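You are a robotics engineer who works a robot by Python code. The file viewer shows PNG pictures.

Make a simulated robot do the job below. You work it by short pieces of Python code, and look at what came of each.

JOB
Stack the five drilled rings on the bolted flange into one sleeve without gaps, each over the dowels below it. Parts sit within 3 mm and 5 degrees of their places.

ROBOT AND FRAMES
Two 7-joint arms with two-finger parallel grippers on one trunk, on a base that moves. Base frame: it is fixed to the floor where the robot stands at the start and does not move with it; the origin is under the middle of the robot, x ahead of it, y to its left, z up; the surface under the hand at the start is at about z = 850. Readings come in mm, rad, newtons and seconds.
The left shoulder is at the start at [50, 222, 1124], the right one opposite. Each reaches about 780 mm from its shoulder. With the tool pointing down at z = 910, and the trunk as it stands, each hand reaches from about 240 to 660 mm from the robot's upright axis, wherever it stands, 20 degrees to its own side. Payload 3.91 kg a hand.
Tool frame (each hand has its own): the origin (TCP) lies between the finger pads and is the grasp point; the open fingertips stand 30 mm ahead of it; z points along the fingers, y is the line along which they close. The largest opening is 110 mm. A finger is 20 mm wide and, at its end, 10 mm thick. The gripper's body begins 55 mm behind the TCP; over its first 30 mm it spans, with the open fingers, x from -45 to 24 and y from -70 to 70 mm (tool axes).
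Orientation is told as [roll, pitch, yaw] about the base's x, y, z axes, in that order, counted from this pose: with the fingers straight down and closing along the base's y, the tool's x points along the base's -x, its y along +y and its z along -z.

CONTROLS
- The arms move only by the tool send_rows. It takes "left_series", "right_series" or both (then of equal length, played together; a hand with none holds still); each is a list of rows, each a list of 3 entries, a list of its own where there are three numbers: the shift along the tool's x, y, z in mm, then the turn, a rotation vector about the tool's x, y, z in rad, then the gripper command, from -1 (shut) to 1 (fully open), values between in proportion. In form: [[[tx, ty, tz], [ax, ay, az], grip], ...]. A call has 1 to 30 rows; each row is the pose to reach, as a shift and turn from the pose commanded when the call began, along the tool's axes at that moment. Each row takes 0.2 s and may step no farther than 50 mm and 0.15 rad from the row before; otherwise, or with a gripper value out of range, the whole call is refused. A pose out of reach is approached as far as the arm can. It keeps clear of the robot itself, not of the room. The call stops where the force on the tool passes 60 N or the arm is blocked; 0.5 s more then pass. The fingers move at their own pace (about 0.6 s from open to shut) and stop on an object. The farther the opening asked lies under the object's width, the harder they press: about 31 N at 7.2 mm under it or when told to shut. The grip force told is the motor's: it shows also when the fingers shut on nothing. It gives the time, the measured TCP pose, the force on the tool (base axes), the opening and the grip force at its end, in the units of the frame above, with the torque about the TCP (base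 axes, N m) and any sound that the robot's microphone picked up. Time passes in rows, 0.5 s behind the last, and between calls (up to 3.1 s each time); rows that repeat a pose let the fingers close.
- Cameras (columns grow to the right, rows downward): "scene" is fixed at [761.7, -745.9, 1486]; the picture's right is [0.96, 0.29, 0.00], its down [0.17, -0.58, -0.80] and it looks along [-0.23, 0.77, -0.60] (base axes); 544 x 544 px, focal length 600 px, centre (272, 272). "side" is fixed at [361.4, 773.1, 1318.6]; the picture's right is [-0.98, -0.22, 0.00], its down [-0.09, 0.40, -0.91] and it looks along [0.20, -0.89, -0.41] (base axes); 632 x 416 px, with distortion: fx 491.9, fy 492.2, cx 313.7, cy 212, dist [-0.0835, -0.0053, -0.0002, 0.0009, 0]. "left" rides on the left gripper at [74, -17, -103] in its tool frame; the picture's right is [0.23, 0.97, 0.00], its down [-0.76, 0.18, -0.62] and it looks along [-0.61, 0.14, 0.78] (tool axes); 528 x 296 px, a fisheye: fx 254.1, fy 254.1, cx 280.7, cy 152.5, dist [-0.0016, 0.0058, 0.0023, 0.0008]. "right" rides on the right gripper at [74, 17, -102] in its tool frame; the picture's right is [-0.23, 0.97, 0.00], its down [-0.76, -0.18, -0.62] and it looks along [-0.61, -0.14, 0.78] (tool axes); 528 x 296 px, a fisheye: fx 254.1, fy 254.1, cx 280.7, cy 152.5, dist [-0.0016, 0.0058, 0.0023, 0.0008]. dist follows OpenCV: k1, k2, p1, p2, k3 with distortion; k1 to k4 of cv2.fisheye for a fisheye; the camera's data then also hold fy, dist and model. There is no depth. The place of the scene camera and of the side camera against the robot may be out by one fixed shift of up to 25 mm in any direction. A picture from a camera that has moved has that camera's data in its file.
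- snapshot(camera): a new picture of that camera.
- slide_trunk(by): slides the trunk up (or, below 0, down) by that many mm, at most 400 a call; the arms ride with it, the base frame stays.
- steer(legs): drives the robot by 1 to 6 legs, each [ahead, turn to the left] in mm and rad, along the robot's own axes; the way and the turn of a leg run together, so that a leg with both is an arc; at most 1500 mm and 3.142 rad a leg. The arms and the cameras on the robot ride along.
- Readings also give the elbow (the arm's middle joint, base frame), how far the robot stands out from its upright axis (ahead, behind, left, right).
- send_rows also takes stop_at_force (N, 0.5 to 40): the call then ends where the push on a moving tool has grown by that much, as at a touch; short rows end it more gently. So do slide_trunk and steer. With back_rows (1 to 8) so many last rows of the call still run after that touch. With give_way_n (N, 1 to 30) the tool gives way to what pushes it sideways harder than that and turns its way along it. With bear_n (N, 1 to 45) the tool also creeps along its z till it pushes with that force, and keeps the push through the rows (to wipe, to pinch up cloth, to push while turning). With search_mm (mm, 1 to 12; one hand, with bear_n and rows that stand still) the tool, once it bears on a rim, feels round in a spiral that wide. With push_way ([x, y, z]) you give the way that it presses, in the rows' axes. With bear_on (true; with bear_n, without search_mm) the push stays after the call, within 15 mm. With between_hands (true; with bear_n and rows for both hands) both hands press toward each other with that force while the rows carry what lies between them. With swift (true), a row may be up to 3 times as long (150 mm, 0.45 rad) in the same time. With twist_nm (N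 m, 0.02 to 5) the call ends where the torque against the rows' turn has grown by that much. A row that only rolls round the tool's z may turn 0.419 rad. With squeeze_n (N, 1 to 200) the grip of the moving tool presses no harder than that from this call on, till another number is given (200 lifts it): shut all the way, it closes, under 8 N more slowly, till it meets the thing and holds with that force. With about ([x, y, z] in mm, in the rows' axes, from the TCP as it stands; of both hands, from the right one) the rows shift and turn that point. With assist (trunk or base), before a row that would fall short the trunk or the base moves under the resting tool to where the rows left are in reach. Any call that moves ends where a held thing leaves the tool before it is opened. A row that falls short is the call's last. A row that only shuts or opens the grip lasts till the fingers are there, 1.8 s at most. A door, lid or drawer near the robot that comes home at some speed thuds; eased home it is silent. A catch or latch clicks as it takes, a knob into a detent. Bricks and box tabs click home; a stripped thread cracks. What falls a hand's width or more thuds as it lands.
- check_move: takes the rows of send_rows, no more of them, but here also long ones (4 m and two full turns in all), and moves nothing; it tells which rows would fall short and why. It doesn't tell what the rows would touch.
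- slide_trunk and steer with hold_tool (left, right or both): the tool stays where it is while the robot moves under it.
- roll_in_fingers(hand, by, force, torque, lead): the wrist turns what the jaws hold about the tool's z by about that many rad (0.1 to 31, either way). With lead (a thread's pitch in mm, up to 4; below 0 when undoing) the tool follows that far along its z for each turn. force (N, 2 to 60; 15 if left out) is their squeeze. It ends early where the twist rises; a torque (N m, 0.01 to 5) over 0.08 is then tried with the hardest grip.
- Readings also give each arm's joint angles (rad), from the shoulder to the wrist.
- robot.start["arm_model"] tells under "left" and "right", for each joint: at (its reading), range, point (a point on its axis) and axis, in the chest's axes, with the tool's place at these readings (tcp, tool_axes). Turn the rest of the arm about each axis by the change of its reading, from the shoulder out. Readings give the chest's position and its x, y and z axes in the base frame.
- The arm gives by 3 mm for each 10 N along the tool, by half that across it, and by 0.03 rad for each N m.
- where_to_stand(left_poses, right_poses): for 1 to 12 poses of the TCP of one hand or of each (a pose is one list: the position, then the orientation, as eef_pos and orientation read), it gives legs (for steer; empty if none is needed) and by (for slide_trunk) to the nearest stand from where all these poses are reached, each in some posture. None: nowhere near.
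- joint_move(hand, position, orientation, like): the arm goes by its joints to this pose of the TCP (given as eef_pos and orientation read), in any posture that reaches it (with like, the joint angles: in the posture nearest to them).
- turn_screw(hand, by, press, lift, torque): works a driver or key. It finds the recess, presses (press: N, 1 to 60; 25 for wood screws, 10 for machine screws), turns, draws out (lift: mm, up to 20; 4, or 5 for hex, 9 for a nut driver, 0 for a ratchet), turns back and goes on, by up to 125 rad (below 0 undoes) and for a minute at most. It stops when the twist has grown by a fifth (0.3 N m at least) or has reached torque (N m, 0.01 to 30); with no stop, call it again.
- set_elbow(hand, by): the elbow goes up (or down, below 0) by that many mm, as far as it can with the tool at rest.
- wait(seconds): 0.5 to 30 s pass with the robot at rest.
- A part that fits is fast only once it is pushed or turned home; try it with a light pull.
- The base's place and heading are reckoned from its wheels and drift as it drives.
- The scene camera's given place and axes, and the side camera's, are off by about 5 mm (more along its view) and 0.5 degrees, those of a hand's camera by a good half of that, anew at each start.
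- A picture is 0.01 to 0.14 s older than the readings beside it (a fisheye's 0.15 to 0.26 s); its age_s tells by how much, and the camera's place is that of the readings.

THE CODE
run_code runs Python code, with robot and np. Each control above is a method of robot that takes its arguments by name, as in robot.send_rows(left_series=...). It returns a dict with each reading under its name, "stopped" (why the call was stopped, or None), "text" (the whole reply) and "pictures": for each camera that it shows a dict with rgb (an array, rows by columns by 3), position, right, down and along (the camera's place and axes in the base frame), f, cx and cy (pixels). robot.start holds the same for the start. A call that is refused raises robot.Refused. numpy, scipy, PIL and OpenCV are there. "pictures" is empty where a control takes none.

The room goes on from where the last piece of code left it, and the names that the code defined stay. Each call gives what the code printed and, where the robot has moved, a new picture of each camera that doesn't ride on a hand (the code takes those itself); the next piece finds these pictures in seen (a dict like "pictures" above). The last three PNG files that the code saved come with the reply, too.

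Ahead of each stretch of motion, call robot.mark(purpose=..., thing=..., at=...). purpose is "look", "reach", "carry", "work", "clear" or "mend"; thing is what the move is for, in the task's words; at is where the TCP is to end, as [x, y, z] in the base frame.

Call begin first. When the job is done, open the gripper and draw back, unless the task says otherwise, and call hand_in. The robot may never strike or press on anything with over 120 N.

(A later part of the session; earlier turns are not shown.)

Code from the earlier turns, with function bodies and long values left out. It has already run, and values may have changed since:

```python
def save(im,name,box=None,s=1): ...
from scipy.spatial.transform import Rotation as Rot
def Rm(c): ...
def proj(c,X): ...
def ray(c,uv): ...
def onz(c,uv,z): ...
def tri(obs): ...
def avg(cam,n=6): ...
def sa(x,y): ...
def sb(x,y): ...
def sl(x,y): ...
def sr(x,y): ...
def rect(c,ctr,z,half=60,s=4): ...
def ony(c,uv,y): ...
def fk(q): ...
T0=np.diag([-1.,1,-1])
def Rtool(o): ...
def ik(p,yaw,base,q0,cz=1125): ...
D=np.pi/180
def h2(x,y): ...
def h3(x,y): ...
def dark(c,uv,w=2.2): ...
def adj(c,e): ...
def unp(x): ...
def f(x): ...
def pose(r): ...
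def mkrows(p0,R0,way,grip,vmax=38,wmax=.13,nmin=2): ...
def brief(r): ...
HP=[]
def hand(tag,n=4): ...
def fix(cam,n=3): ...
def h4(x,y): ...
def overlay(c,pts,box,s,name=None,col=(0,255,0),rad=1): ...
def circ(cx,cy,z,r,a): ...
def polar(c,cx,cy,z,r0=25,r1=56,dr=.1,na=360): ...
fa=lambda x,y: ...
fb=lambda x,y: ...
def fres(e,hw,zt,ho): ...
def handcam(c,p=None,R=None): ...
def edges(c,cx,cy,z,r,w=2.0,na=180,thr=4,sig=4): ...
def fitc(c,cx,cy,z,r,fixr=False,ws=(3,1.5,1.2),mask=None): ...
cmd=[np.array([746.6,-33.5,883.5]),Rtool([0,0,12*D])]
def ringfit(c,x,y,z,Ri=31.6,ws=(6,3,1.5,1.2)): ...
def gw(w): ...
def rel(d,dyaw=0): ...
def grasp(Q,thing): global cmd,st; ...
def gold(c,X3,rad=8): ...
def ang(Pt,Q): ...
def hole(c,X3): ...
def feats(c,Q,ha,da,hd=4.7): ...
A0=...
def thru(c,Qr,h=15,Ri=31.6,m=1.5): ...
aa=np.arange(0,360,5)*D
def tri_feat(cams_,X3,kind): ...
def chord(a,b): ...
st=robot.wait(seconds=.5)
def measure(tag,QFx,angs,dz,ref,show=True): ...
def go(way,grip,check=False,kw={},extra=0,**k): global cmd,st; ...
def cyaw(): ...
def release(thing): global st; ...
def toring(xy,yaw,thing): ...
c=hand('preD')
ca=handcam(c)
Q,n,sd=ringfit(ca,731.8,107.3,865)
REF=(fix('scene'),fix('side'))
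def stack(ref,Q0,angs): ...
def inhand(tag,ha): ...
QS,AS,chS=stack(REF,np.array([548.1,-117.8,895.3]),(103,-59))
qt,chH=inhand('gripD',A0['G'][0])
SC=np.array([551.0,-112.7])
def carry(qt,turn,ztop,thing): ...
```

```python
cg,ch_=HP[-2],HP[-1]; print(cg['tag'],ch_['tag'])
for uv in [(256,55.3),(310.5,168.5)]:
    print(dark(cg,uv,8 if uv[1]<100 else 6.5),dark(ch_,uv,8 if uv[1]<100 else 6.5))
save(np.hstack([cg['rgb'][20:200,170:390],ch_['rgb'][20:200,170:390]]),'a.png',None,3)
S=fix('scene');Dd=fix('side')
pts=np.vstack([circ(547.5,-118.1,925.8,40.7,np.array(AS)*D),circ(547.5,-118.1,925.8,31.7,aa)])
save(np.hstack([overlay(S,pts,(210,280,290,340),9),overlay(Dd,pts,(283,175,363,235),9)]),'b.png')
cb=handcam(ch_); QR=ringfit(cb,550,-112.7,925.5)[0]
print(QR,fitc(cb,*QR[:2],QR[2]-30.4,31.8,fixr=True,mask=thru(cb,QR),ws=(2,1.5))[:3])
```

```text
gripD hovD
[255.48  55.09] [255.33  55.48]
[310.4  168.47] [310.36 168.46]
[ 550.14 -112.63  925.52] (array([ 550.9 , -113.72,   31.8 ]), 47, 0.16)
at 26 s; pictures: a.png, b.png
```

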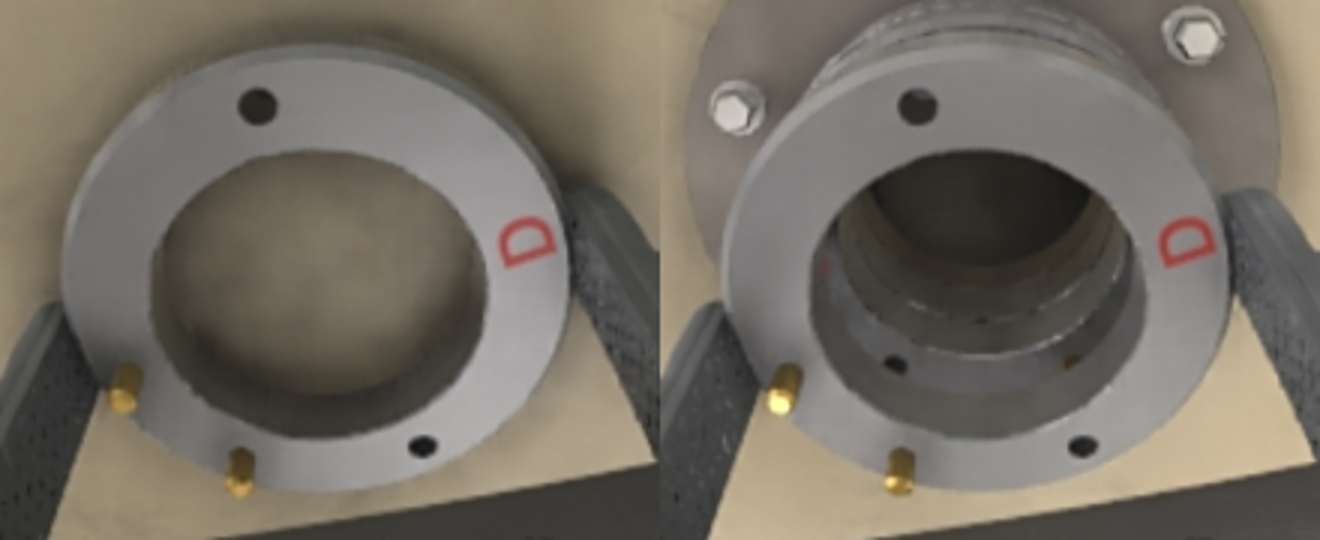

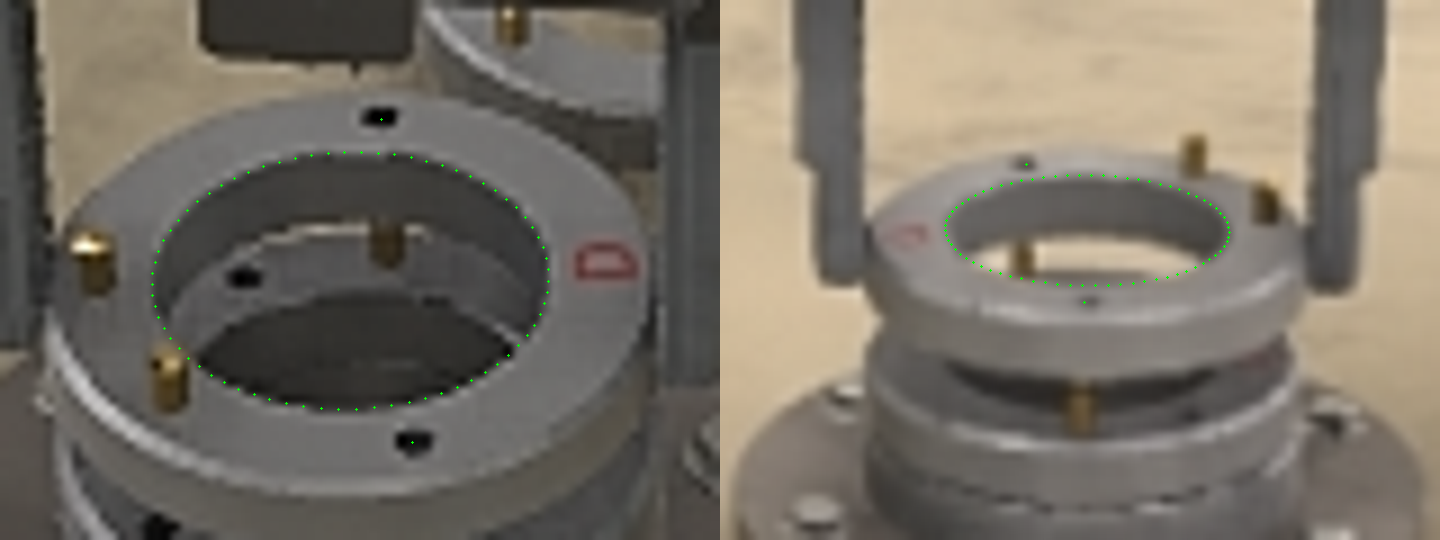

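```python
def seat(dx,dy,dyaw,dz):
    return go([rel([dx,dy,-2.5],dyaw*D),rel([dx,dy,-(dz-16)-4.5],dyaw*D)],-1,vmax=3,kw=dict(stop_at_force=10))
seat(.7,.1,-.35,30.4)
measure('seatD',QS,AS,16,REF)
```

```text
stopped: stopped in row 8 (right hand): the force on the tool changed by as much as was asked; the commanded pose now lies on the row's line, as far along as the tool got | t 28.6 pos [550.2, -113.5, 931.2] ori [0.003, -0.001, -1.369] F [0.3, -0.2, -5.2] M [-0.02, 0.03, 0.03] w 99.2 31.4 q [1.676, 1.532, -1.693, 2.358, -1.583, 1.555, -0.464] elbow [455.8, -387.7, 1125.1] chest [143.8, 35.4, 1123.1]
right joints allow a turn about the tool's z of [3.316, -2.443]
stopped in row 8 (right hand) the force on the tool changed by as much as was asked; the commanded pose now lies on the row's line, as far along as the tool got
ring in tool [ 0.24 -0.23 19.46]
fixed bore: stack (array([ 548.18, -118.02,  895.39]), [array([-0.1, -0. ]), array([-0.1,  0. ])]) ring (array([ 548.41, -117.95,  911.55]), [array([-0.1, -0. ]), array([-0.1,  0. ])]) diff [ 0.23  0.07 16.16]
fixed hole-dowel [ 1.48 -5.39 15.24] [array([-0.1, -0. ]), array([-0.1,  0. ])] [array([-0.3, -0. ]), array([-0.3,  0. ])]
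fixed hole-dowel [ 0.35 -0.74 10.31] [array([-0., -0.]), array([-0.,  0.])] [array([0.1, 0. ]), array([ 0.1, -0. ])]
chords dowel [-68.66  79.41] holes [-68.17  74.67]
scene only [-68.75  78.92] [-68.84  79.95]
hand bore (array([ 549.51, -116.  ,   28.26]), 22, 0.2) diff [0.47 2.68] dz 16.156645666870872
hand holes chord [-68.58  79.78]
at 29 s; pictures: scene, side, a.png, b.png
```

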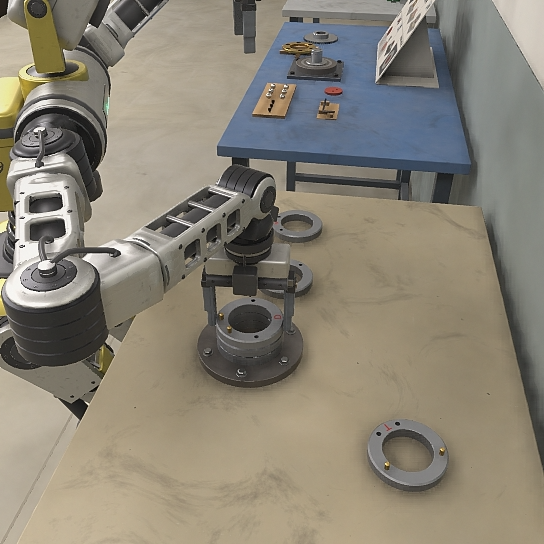

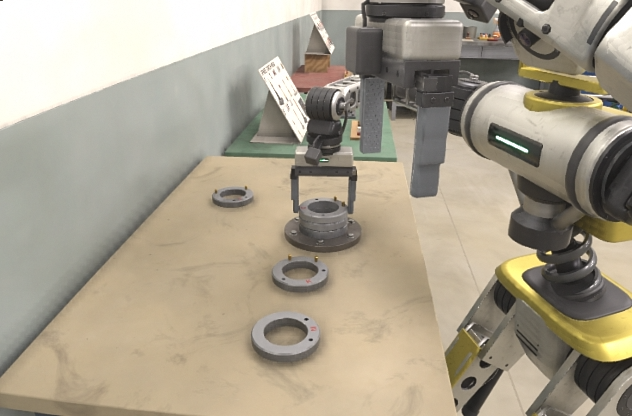

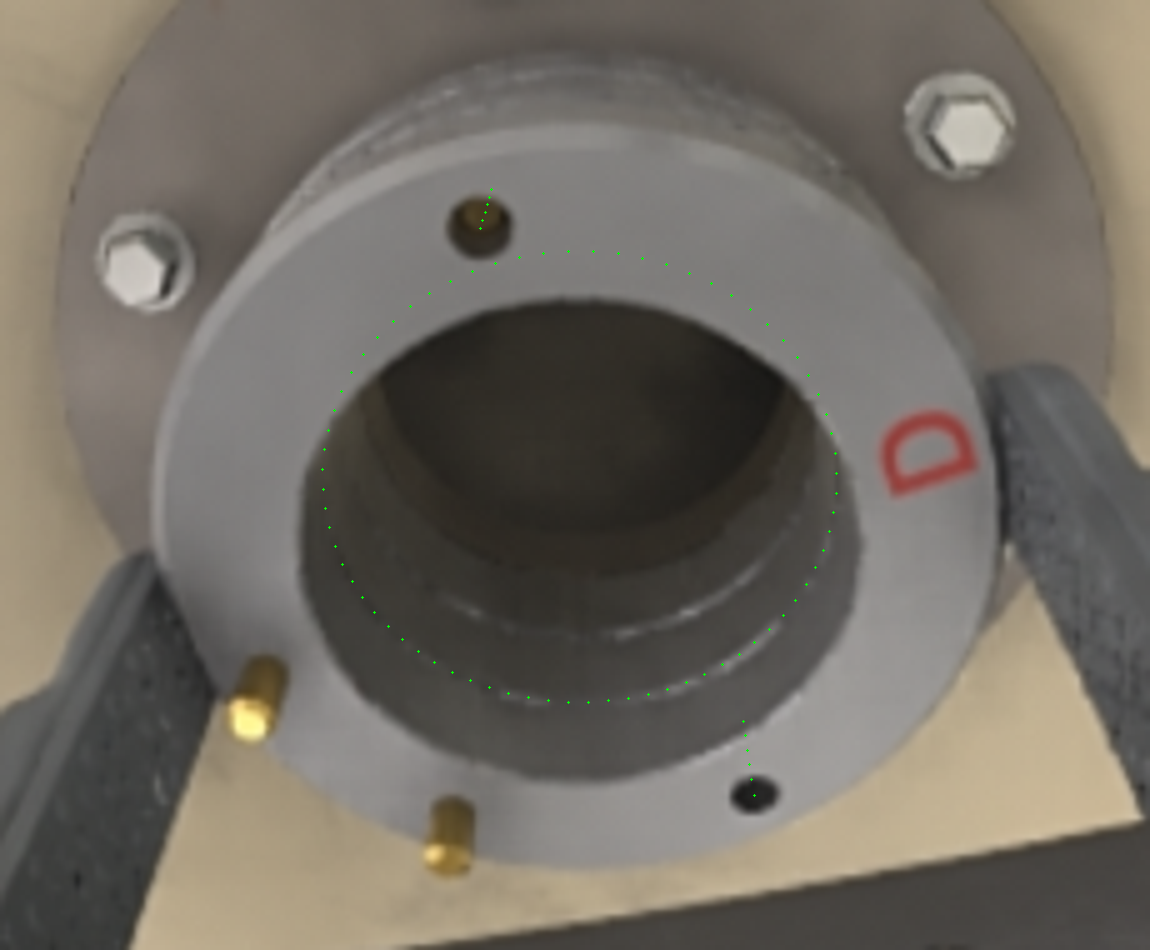

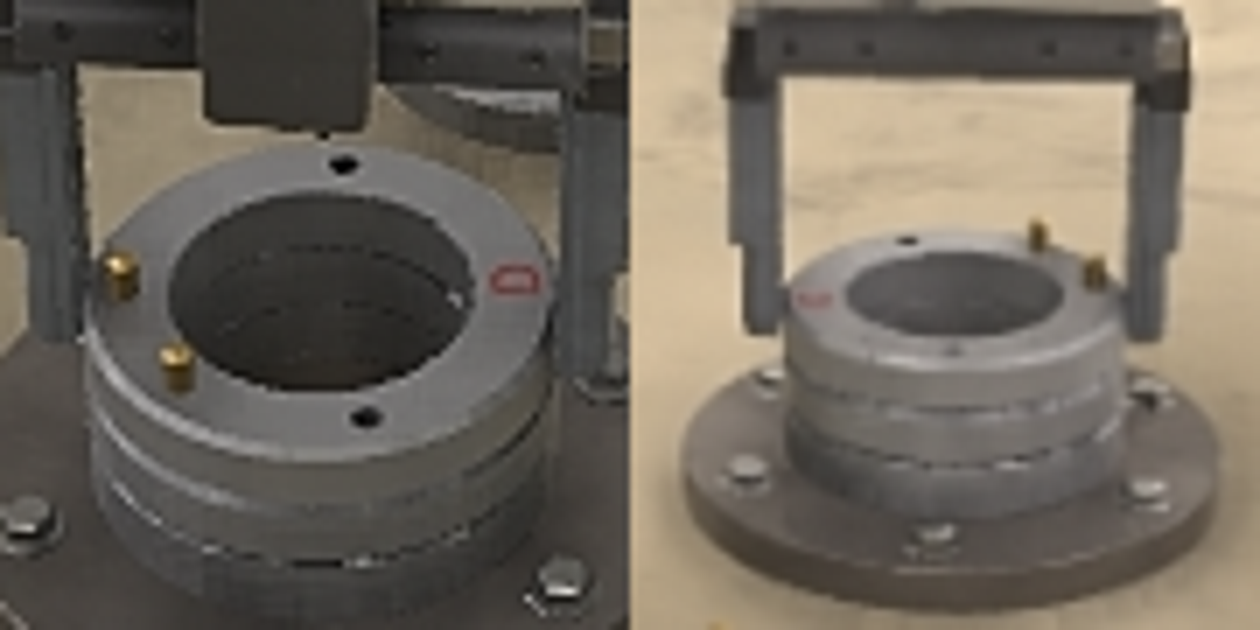

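```python
release('drilled ring D')
REF=(fix('scene'),fix('side'))
QS,AS,chS=stack(REF,np.array([548.3,-118,911.4]),(198,243))
def handdowels(tag,angs):
    c=hand(tag); ca=handcam(c); p,R=pose(st); Q,n,sd=ringfit(ca,p[0],p[1],p[2]-19)
    dd=[onz(ca,gold(ca,circ(*Q[:2],Q[2]+5,40.6,np.array([a_*D]))[0]),Q[2]+5)[0] for a_ in angs]
    print('hand: top',Q,[ang(d_,Q) for d_ in dd],'chord',np.array(chord(*dd)))
handdowels('relD',AS)
toring((800.3,-240),-125,'drilled ring T')
c=hand('preT'); ca=handcam(c); save(c['rgb'],'a.png',None,2)
Q,n,sd=ringfit(ca,800.3,-240,865); print(Q,n,sd,feats(ca,Q,*A0['T']))
```

```text
stopped: None | t 29.1 pos [550.4, -113.4, 931.3] ori [0.003, 0.001, -1.369] F [-0.7, 0.0, -0.2] M [-0.02, 0.03, 0.01] w 110.0 0.1 q [1.674, 1.532, -1.693, 2.356, -1.583, 1.555, -0.466] elbow [455.8, -387.7, 1125.1] chest [143.6, 35.4, 1123.3]
left_mean force [-0.07, 0.21, 0.2]
right_mean force [-0.26, 0.25, -1.43]
right joints allow a turn about the tool's z of [3.316, -2.443]
stack top [ 548.49 -117.98  911.46]
 dowel (array([ 510.03, -131.53,  916.7 ]), [array([-0.1, -0. ]), array([-0.1,  0. ])]) [-160.59   40.77]
 dowel (array([ 530.81, -154.99,  916.69]), [array([-0., -0.]), array([-0.,  0.])]) [-115.53   41.02]
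 chord [-48.48  31.35] [array([-48.63,  31.29]), array([-48.25,  31.32])]
hand: top [ 550.05 -113.27  911.63] [array([-160.69,   40.57]), array([-115.57,   41.04])] chord [-48.93  31.32]
14 every row is in reach
stopped: None | t 32.2 pos [800.7, -241.2, 912.3] ori [0.004, -0.001, -2.178] F [-0.3, 0.5, 0.5] M [0.02, 0.03, 0.03] w 110.0 0.0 q [1.588, 1.22, -1.684, 1.101, -1.525, 1.485, -0.6] elbow [521.3, -325.7, 1121.8] chest [143.5, 35.5, 1123.3]
right joints allow a turn about the tool's z of [3.491, -2.269]
[ 802.06 -242.84  867.21] 179 0.14 [('h', array([115.76,  40.23])), ('h', array([160.59,  40.29])), ('d', array([ 7.33, 39.81])), ('d', array([-121.94,   39.76]))]
at 32 s; pictures: scene, side, a.png
```

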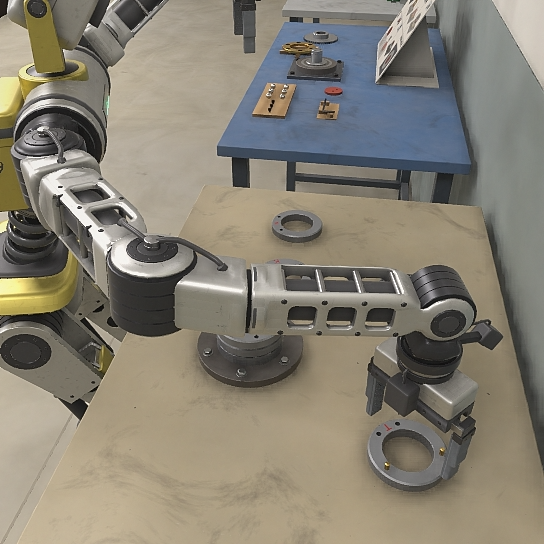

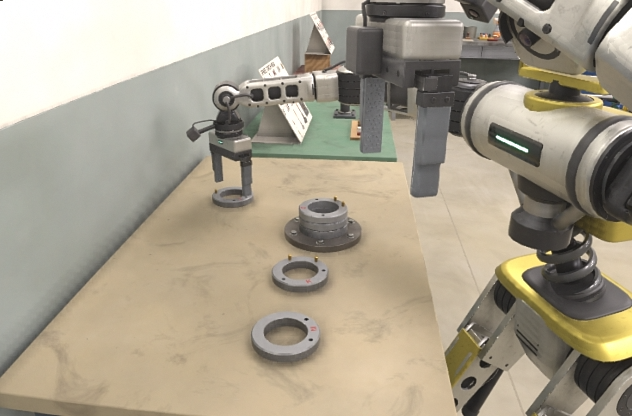

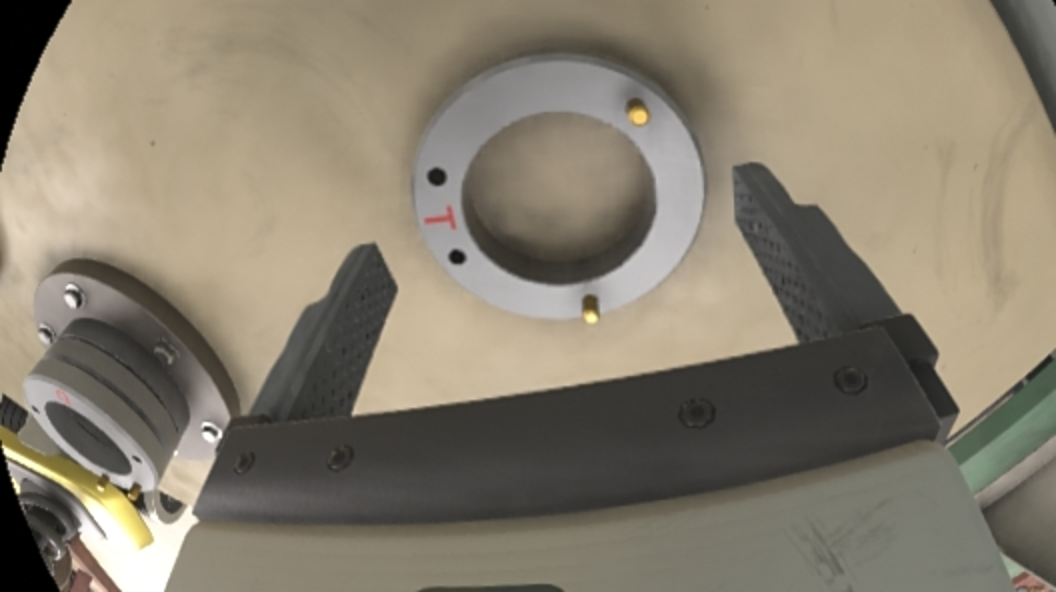

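```python
grasp(Q-[0,0,.6],'drilled ring T')
qt,chH=inhand('gripT',(115.7,160.6)); print('turn',chS[0]-chH[0])
```

```text
stopped: None | t 33.3 pos [802.3, -241.7, 883.7] ori [0.004, -0.001, -2.178] F [0.2, 0.5, 0.4] M [0.04, 0.02, -0.01] w 110.0 0.0 q [1.524, 1.204, -1.691, 1.073, -1.511, 1.417, -0.613] elbow [524.8, -321.3, 1117.9] chest [143.6, 35.5, 1123.3]
right joints allow a turn about the tool's z of [3.491, -2.269]
stopped: None | t 34.3 pos [802.2, -241.5, 883.8] ori [0.004, -0.003, -2.177] F [-1.6, 0.8, 0.5] M [-0.1, -0.2, 0.01] w 99.1 30.4 q [1.524, 1.203, -1.691, 1.073, -1.511, 1.419, -0.614] elbow [524.8, -321.3, 1117.9] chest [143.6, 35.5, 1123.3]
left_mean force [0.04, -0.13, -0.2]
right_mean force [0.15, -0.03, 0.2]
right joints allow a turn about the tool's z of [3.491, -2.269]
[ 801.99 -242.09  865.79] 175 0.15 in tool [-0.55  0.09 18.01]
[array([115.54,  40.16]), array([160.72,  40.23])] chord [-131.99   30.88]
turn 83.50912234990909
at 34 s; pictures: scene, side, a.png
```

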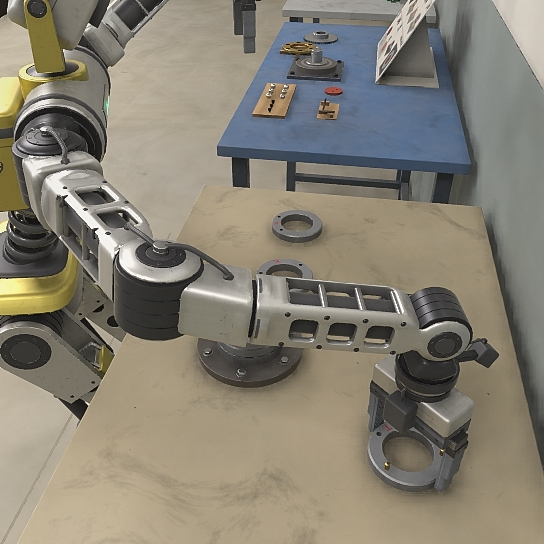

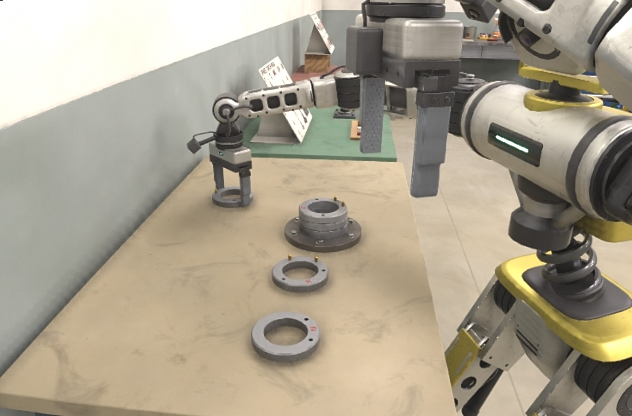

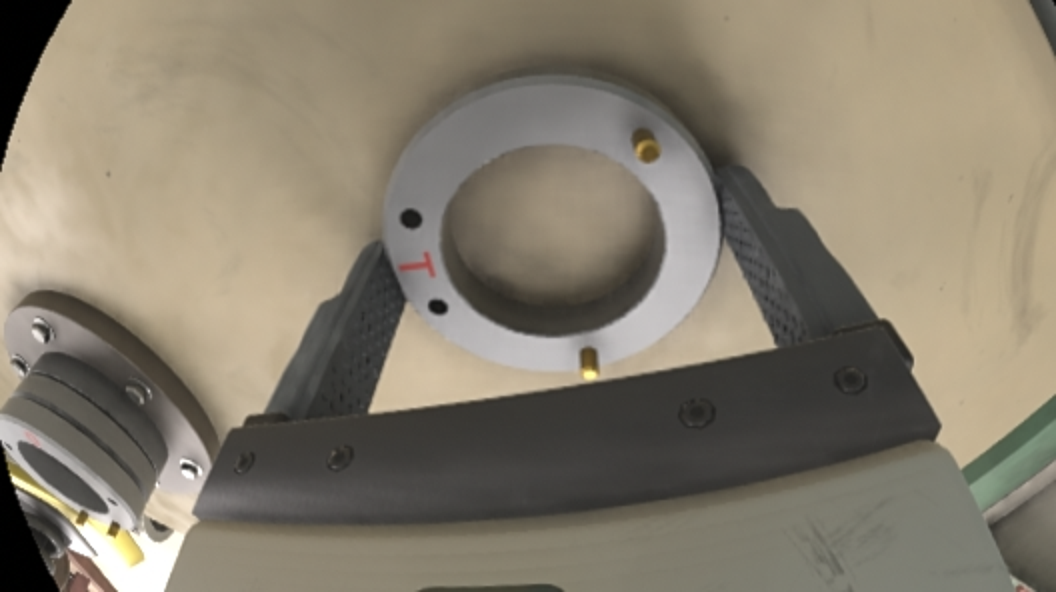

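```python
SC=np.array([550.1,-113.3])
carry(qt,83.6,912.3,'drilled ring T')
measure('hovT',QS,AS,31.5,REF)
```

```text
16 every row is in reach
stopped: None | t 37.7 pos [550.5, -112.1, 960.4] ori [0.001, -0.002, -0.722] F [0.8, 0.2, -6.4] M [-0.01, 0.02, 0.0] w 99.1 31.0 q [1.635, 1.525, -1.524, 2.354, -1.492, 1.646, -1.105] elbow [456.0, -385.3, 1126.5] chest [144.0, 35.5, 1123.3]
left_mean force [-0.27, 0.35, -0.02]
right_mean force [-0.57, 0.23, -5.46]
right joints allow a turn about the tool's z of [4.014, -1.745]
ring in tool [-0.98 -0.14 18.92]
fixed bore: stack (array([ 548.51, -117.99,  911.48]), [array([-0.1, -0. ]), array([-0.1,  0. ])]) ring (array([ 548.18, -117.93,  942.18]), [array([-0.1, -0. ]), array([-0.1,  0. ])]) diff [-0.33  0.06 30.69]
fixed hole-dowel [-0.01 -0.32 26.51] [array([-0.1, -0. ]), array([-0.1,  0. ])] [array([-0.2, -0. ]), array([-0.1,  0. ])]
fixed hole-dowel [-0.67  1.14 25.41] [array([-0., -0.]), array([-0.,  0.])] [array([-0.3, -0. ]), array([-0.2,  0. ])]
chords dowel [-48.48  31.35] holes [-47.57  29.82]
scene only [-48.63  31.31] [-48.2   31.18]
hand bore (array([ 551.72, -112.38,   31.29]), 63, 0.15) diff [-0.53 -0.48] dz 30.694874214322567
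hand holes chord [-48.81  30.93]
at 38 s; pictures: scene, side, a.png, b.png
```

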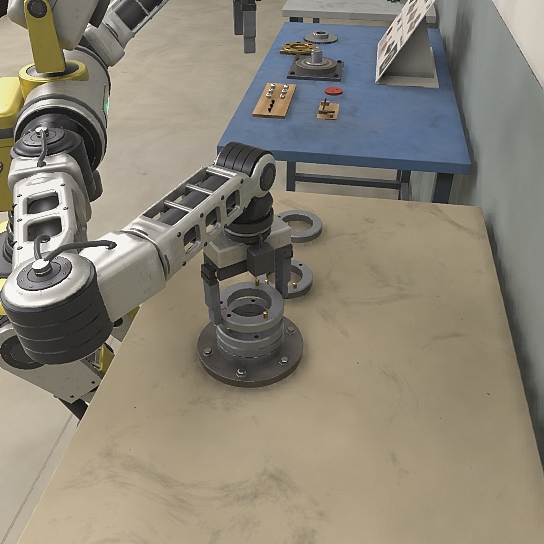

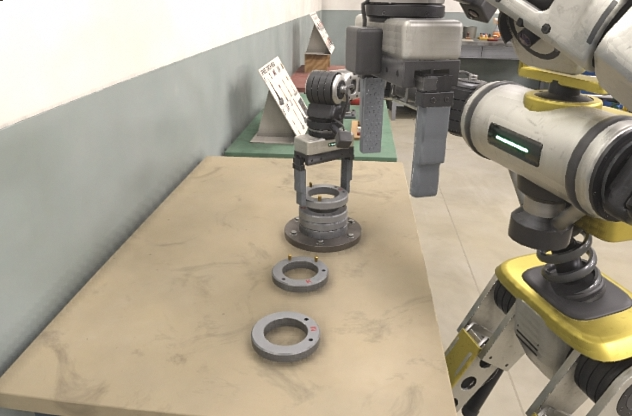

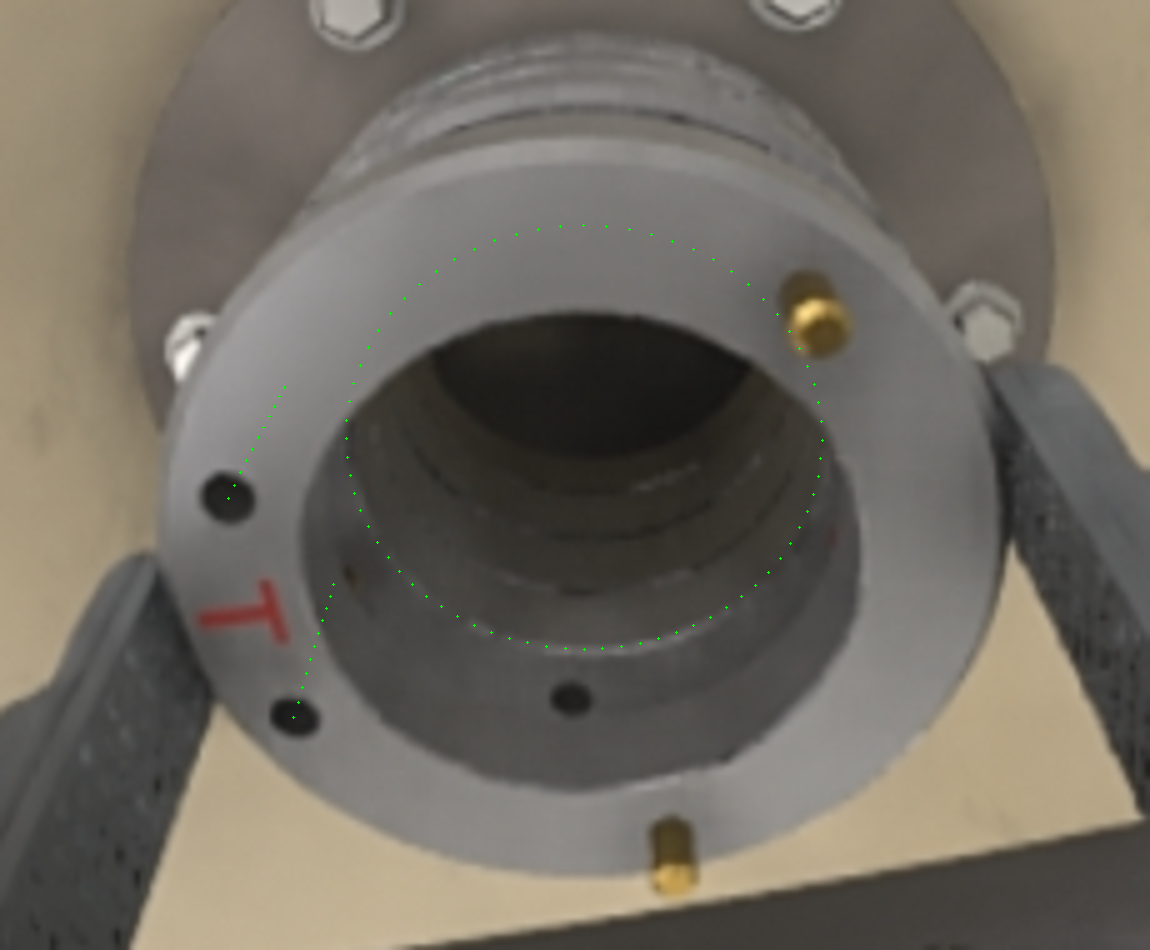

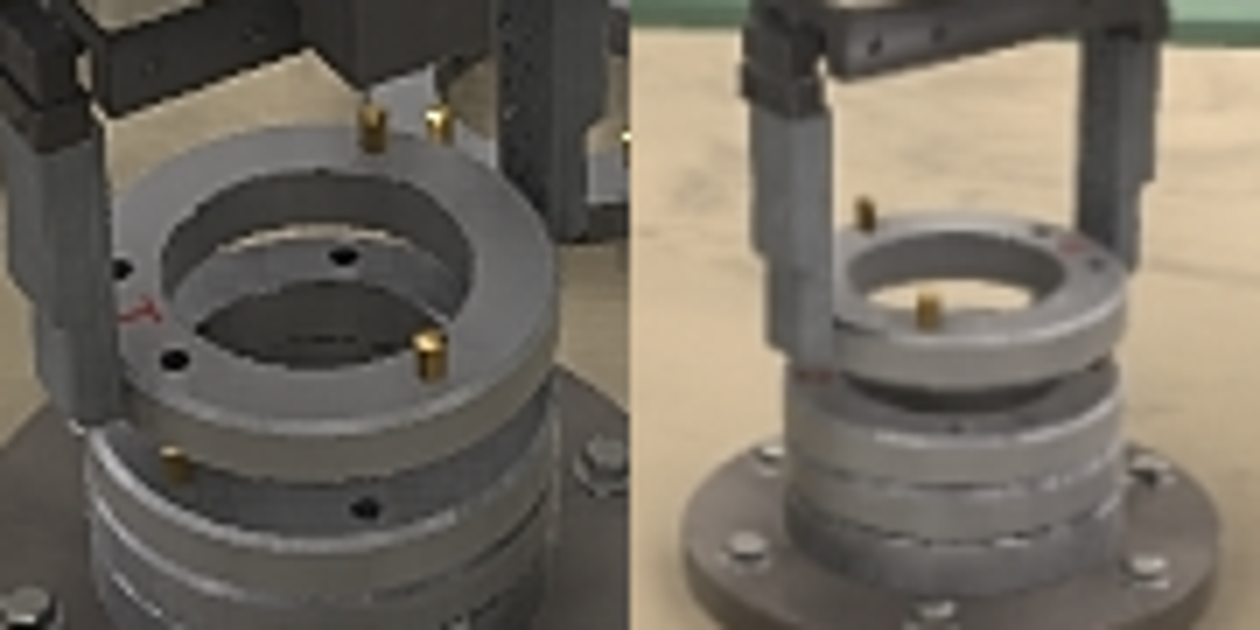

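```python
seat(.4,0,0,30.7)
measure('seatT',QS,AS,16,REF)
```

```text
stopped: stopped in row 8 (right hand): the force on the tool changed by as much as was asked; the commanded pose now lies on the row's line, as far along as the tool got | t 40.0 pos [550.3, -113.4, 946.1] ori [0.001, -0.003, -0.722] F [-1.3, -0.9, -5.0] M [0.01, -0.01, 0.01] w 99.1 31.3 q [1.593, 1.531, -1.545, 2.356, -1.538, 1.604, -1.11] elbow [455.1, -387.2, 1123.4] chest [143.8, 35.4, 1123.2]
right joints allow a turn about the tool's z of [4.014, -1.745]
stopped in row 8 (right hand) the force on the tool changed by as much as was asked; the commanded pose now lies on the row's line, as far along as the tool got
ring in tool [-0.81 -0.06 18.45]
fixed bore: stack (array([ 548.51, -117.99,  911.48]), [array([-0.1, -0. ]), array([-0.1,  0. ])]) ring (array([ 549.18, -118.53,  927.59]), [array([-0., -0.]), array([-0.,  0.])]) diff [ 0.67 -0.54 16.11]
fixed hole-dowel [ 0.65 -0.5  11.42] [array([-0.1, -0. ]), array([-0.1,  0. ])] [array([0.2, 0. ]), array([ 0.1, -0. ])]
fixed hole-dowel [-0.02  0.21 11.05] [array([-0., -0.]), array([-0.,  0.])] [array([-0.4, -0.1]), array([-0.3,  0. ])]
chords dowel [-48.48  31.35] holes [-48.55  30.36]
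scene only [-48.63  31.31] [-47.59  31.34]
hand bore (array([ 550.57, -113.58,   30.92]), 36, 0.18) diff [ 0.35 -0.41] dz 16.108083404477497
hand holes chord [-48.78  30.88]
at 40 s; pictures: scene, side, a.png, b.png
```

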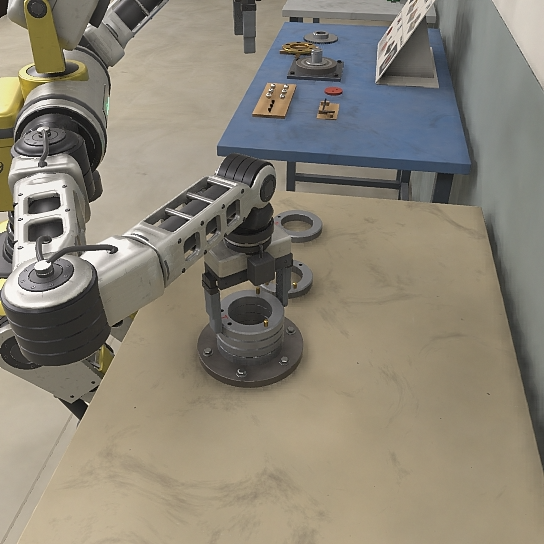

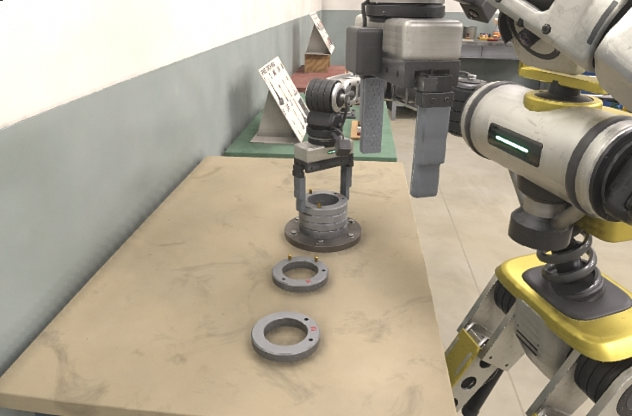

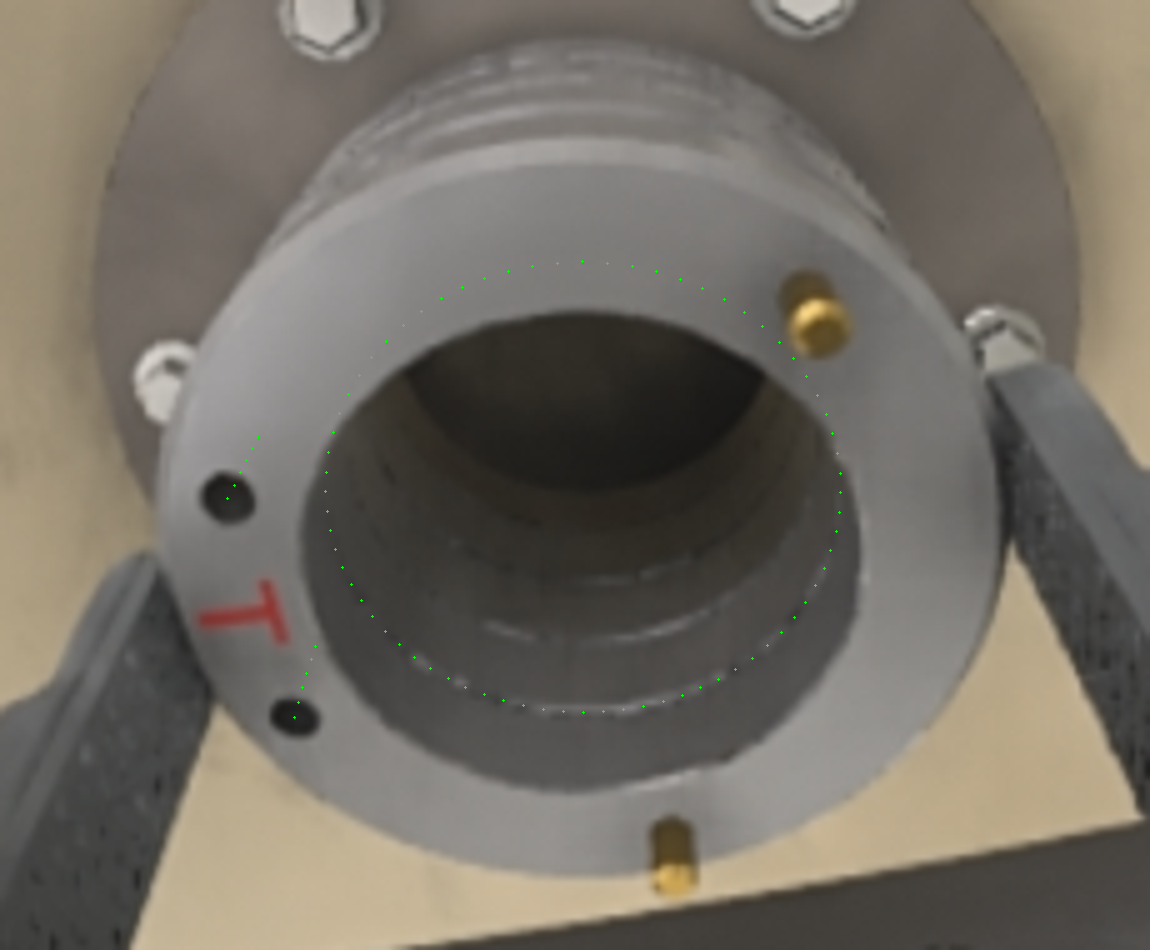

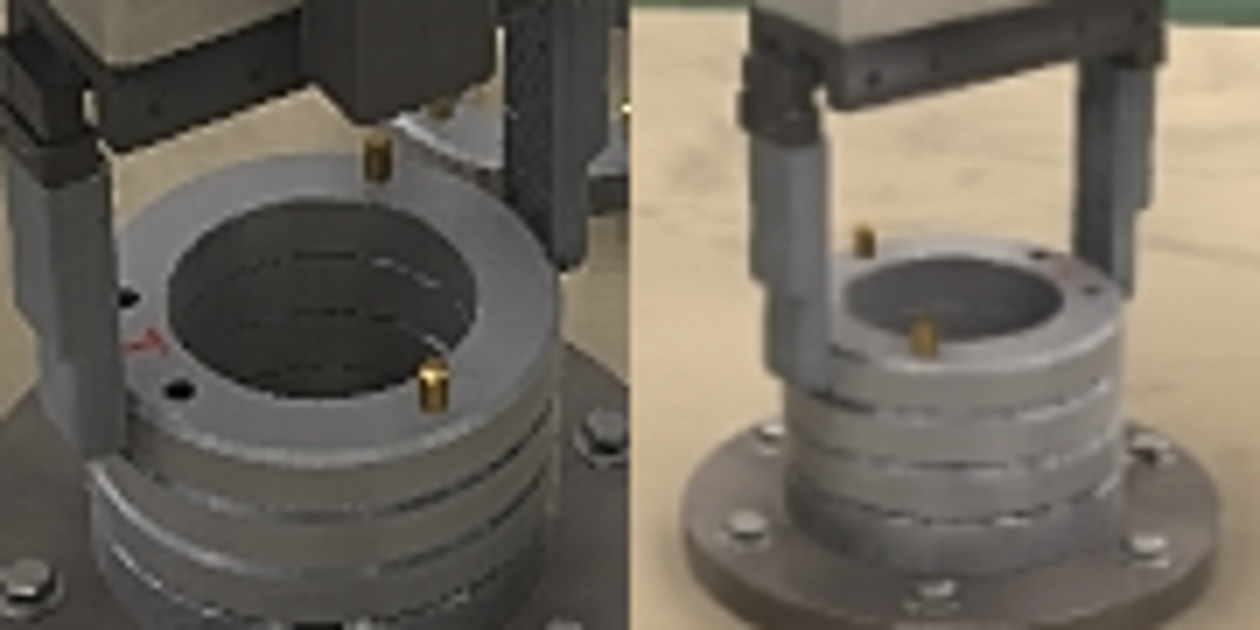

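```python
release('drilled ring T')
REF=(fix('scene'),fix('side'))
QS,AS,chS=stack(REF,np.array([549,-118.4,927.5]),(91,-38.5))
handdowels('relT',AS)
toring((554.3,63),20,'drilled ring K')
c=hand('preK'); ca=handcam(c); save(c['rgb'],'a.png',None,2)
Q,n,sd=ringfit(ca,554.3,63,865); print(Q,n,sd,feats(ca,Q,*A0['K']))
```

```text
stopped: None | t 40.6 pos [550.6, -113.4, 946.2] ori [0.001, -0.003, -0.722] F [-0.2, 0.7, 1.9] M [-0.05, 0.02, 0.0] w 110.2 0.0 q [1.593, 1.531, -1.545, 2.356, -1.538, 1.602, -1.11] elbow [455.1, -387.2, 1123.4] chest [143.6, 35.4, 1123.4]
left_mean force [0.05, -0.1, 0.18]
right_mean force [-0.64, -0.14, -2.08]
right joints allow a turn about the tool's z of [4.014, -1.745]
stack top [ 549.09 -118.33  927.32]
 dowel (array([548.01, -77.08, 932.37]), [array([-0.1, -0. ]), array([-0.1,  0. ])]) [91.5  41.27]
 dowel (array([ 580.72, -143.87,  932.71]), [array([-0., -0.]), array([-0.,  0.])]) [-38.92  40.65]
 chord [-63.91  74.37] [array([-63.95,  73.92]), array([-63.97,  75.15])]
hand: top [ 551.13 -114.25  927.04] [array([90.82, 40.09]), array([-38.63,  41.25])] chord [-63.52  73.55]
13 every row is in reach
stopped: None | t 43.4 pos [555.3, 62.1, 911.6] ori [0.0, 0.003, 0.347] F [0.0, 0.5, -0.2] M [-0.01, 0.0, -0.03] w 110.2 0.0 q [1.492, 0.845, -1.56, 2.072, -1.635, 1.553, -1.778] elbow [575.3, -223.1, 1106.8] chest [143.6, 35.4, 1122.7]
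right joints allow a turn about the tool's z of [4.712, -1.222]
[555.34  62.5  864.58] 174 0.18 [('h', array([60.39, 40.53])), ('h', array([-168.71,   40.44])), ('d', array([-47.26,  41.74])), ('d', array([-118.85,   40.66]))]
at 43 s; pictures: scene, side, a.png
```

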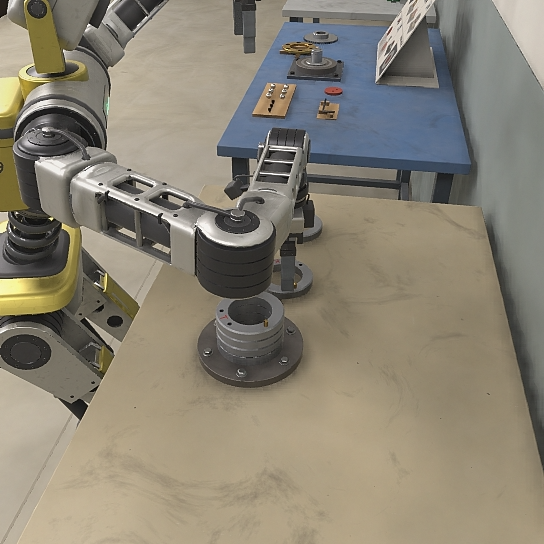

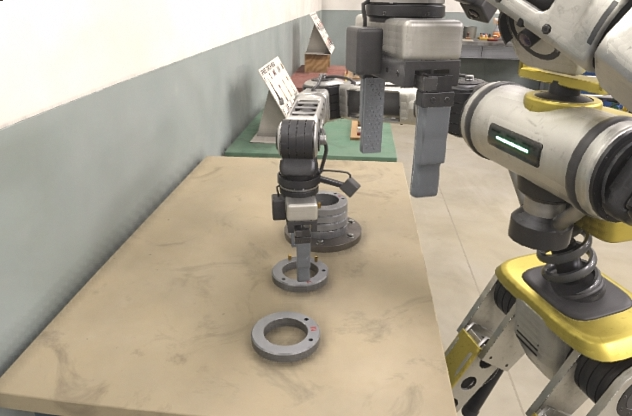

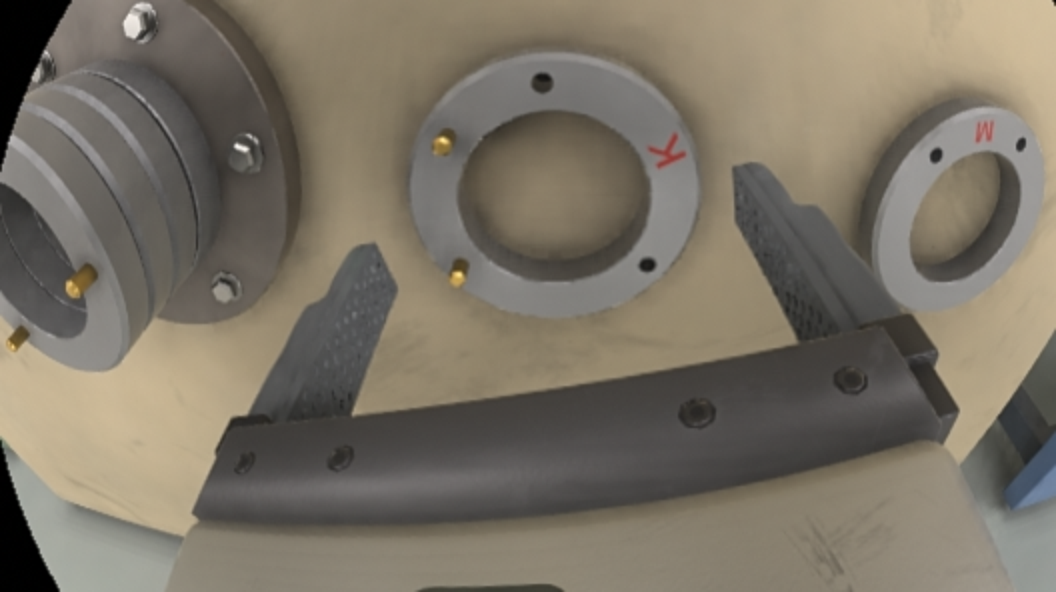

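```python
def carry(qt,turn,ztop,thing):
    p=cmd[0].copy(); y0=cyaw(); y1=y0+turn*D
    tgt=np.r_[SC,ztop+31.5]-Rtool([0,0,y1])@qt
    d=tgt[:2]-p[:2]; L_=np.linalg.norm(d); d/=L_; f=lambda t:y0+(y1-y0)*t; zt=tgt[2]+16
    robot.mark(purpose='carry',thing=thing,at=(tgt-[0,0,15.5]).tolist())
    way=[(p+[0,0,25],f(.02)),([*(tgt[:2]-d*138),zt-4],f(.45)),([*(tgt[:2]-d*12),zt-3],f(.95)),(tgt,y1)]
    return go(way,-1,check=True,wmax=.145,vmax=30,extra=2)
QM=ringfit(ca,532,233,865); print('M',QM)
assert grasp(Q,'drilled ring K')
qt,chH=inhand('gripK',(191.3,60.4)); turn=(chS[0]-chH[0]+180)%360-180; print('turn',turn)
assert 97<st['right_gripper_width']<101 and abs(turn+99.5)<2 and np.hypot(*qt[:2])<2.5
SC=np.array([550.5,-113.4])
carry(qt,turn+.2,928,'drilled ring K')
measure('hovK',QS,AS,31.5,REF)
```

```text
M (array([533.25, 231.09, 865.02]), 165, 0.18)
stopped: None | t 44.6 pos [554.1, 65.0, 882.4] ori [0.002, 0.001, 0.347] F [0.7, 0.3, -0.5] M [0.0, -0.03, 0.03] w 110.2 0.0 q [1.454, 0.838, -1.616, 2.058, -1.7, 1.491, -1.778] elbow [576.3, -222.3, 1097.0] chest [143.6, 35.4, 1123.3]
right joints allow a turn about the tool's z of [4.712, -1.222]
stopped: None | t 45.6 pos [554.1, 64.9, 882.5] ori [0.002, 0.001, 0.347] F [0.2, 0.8, -0.4] M [-0.16, 0.06, 0.0] w 99.2 30.6 q [1.454, 0.838, -1.616, 2.058, -1.7, 1.491, -1.778] elbow [577.4, -224.4, 1097.9] chest [143.6, 35.5, 1123.4]
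left_mean force [-0.08, 0.16, -0.07]
right_mean force [0.1, -0.14, 0.15]
right joints allow a turn about the tool's z of [4.712, -1.222]
[553.6   64.94 864.31] 162 0.18 in tool [ 0.44  0.17 18.19]
[array([-168.62,   40.26]), array([60.35, 40.61])] chord [35.98 73.6 ]
turn -99.8872401462541
17 every row is in reach
stopped: None | t 49.1 pos [549.9, -113.3, 976.8] ori [0.0, -0.001, -1.39] F [-0.2, -0.2, -5.3] M [0.01, 0.03, -0.01] w 99.2 31.1 q [1.637, 1.517, -1.459, 2.346, -1.445, 1.696, -0.431] elbow [460.0, -382.1, 1129.9] chest [143.9, 35.4, 1123.3]
left_mean force [0.2, 0.01, -0.07]
right_mean force [0.43, 0.28, -5.64]
right joints allow a turn about the tool's z of [3.316, -2.443]
ring in tool [ 0.23 -0.18 18.41]
fixed bore: stack (array([ 549.08, -118.34,  927.31]), [array([-0.1, -0. ]), array([-0.,  0.])]) ring (array([ 548.21, -117.46,  959.45]), [array([-0.1, -0. ]), array([-0.1,  0. ])]) diff [-0.86  0.88 32.14]
fixed hole-dowel [-1.05  0.79 27.06] [array([-0.1, -0. ]), array([-0.1,  0. ])] [array([-0.1, -0. ]), array([-0.,  0.])]
fixed hole-dowel [-1.11  1.45 26.83] [array([-0., -0.]), array([-0.,  0.])] [array([-0.1, -0. ]), array([-0.,  0.])]
chords dowel [-63.91  74.37] holes [-63.73  73.76]
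scene only [-63.95  73.96] [-63.71  73.62]
hand bore (array([ 550.87, -113.01,   31.79]), 64, 0.18) diff [-1.18 -0.11] dz 32.14326637013926
hand holes chord [-63.38  73.55]
at 49 s; pictures: scene, side, a.png, b.png
```

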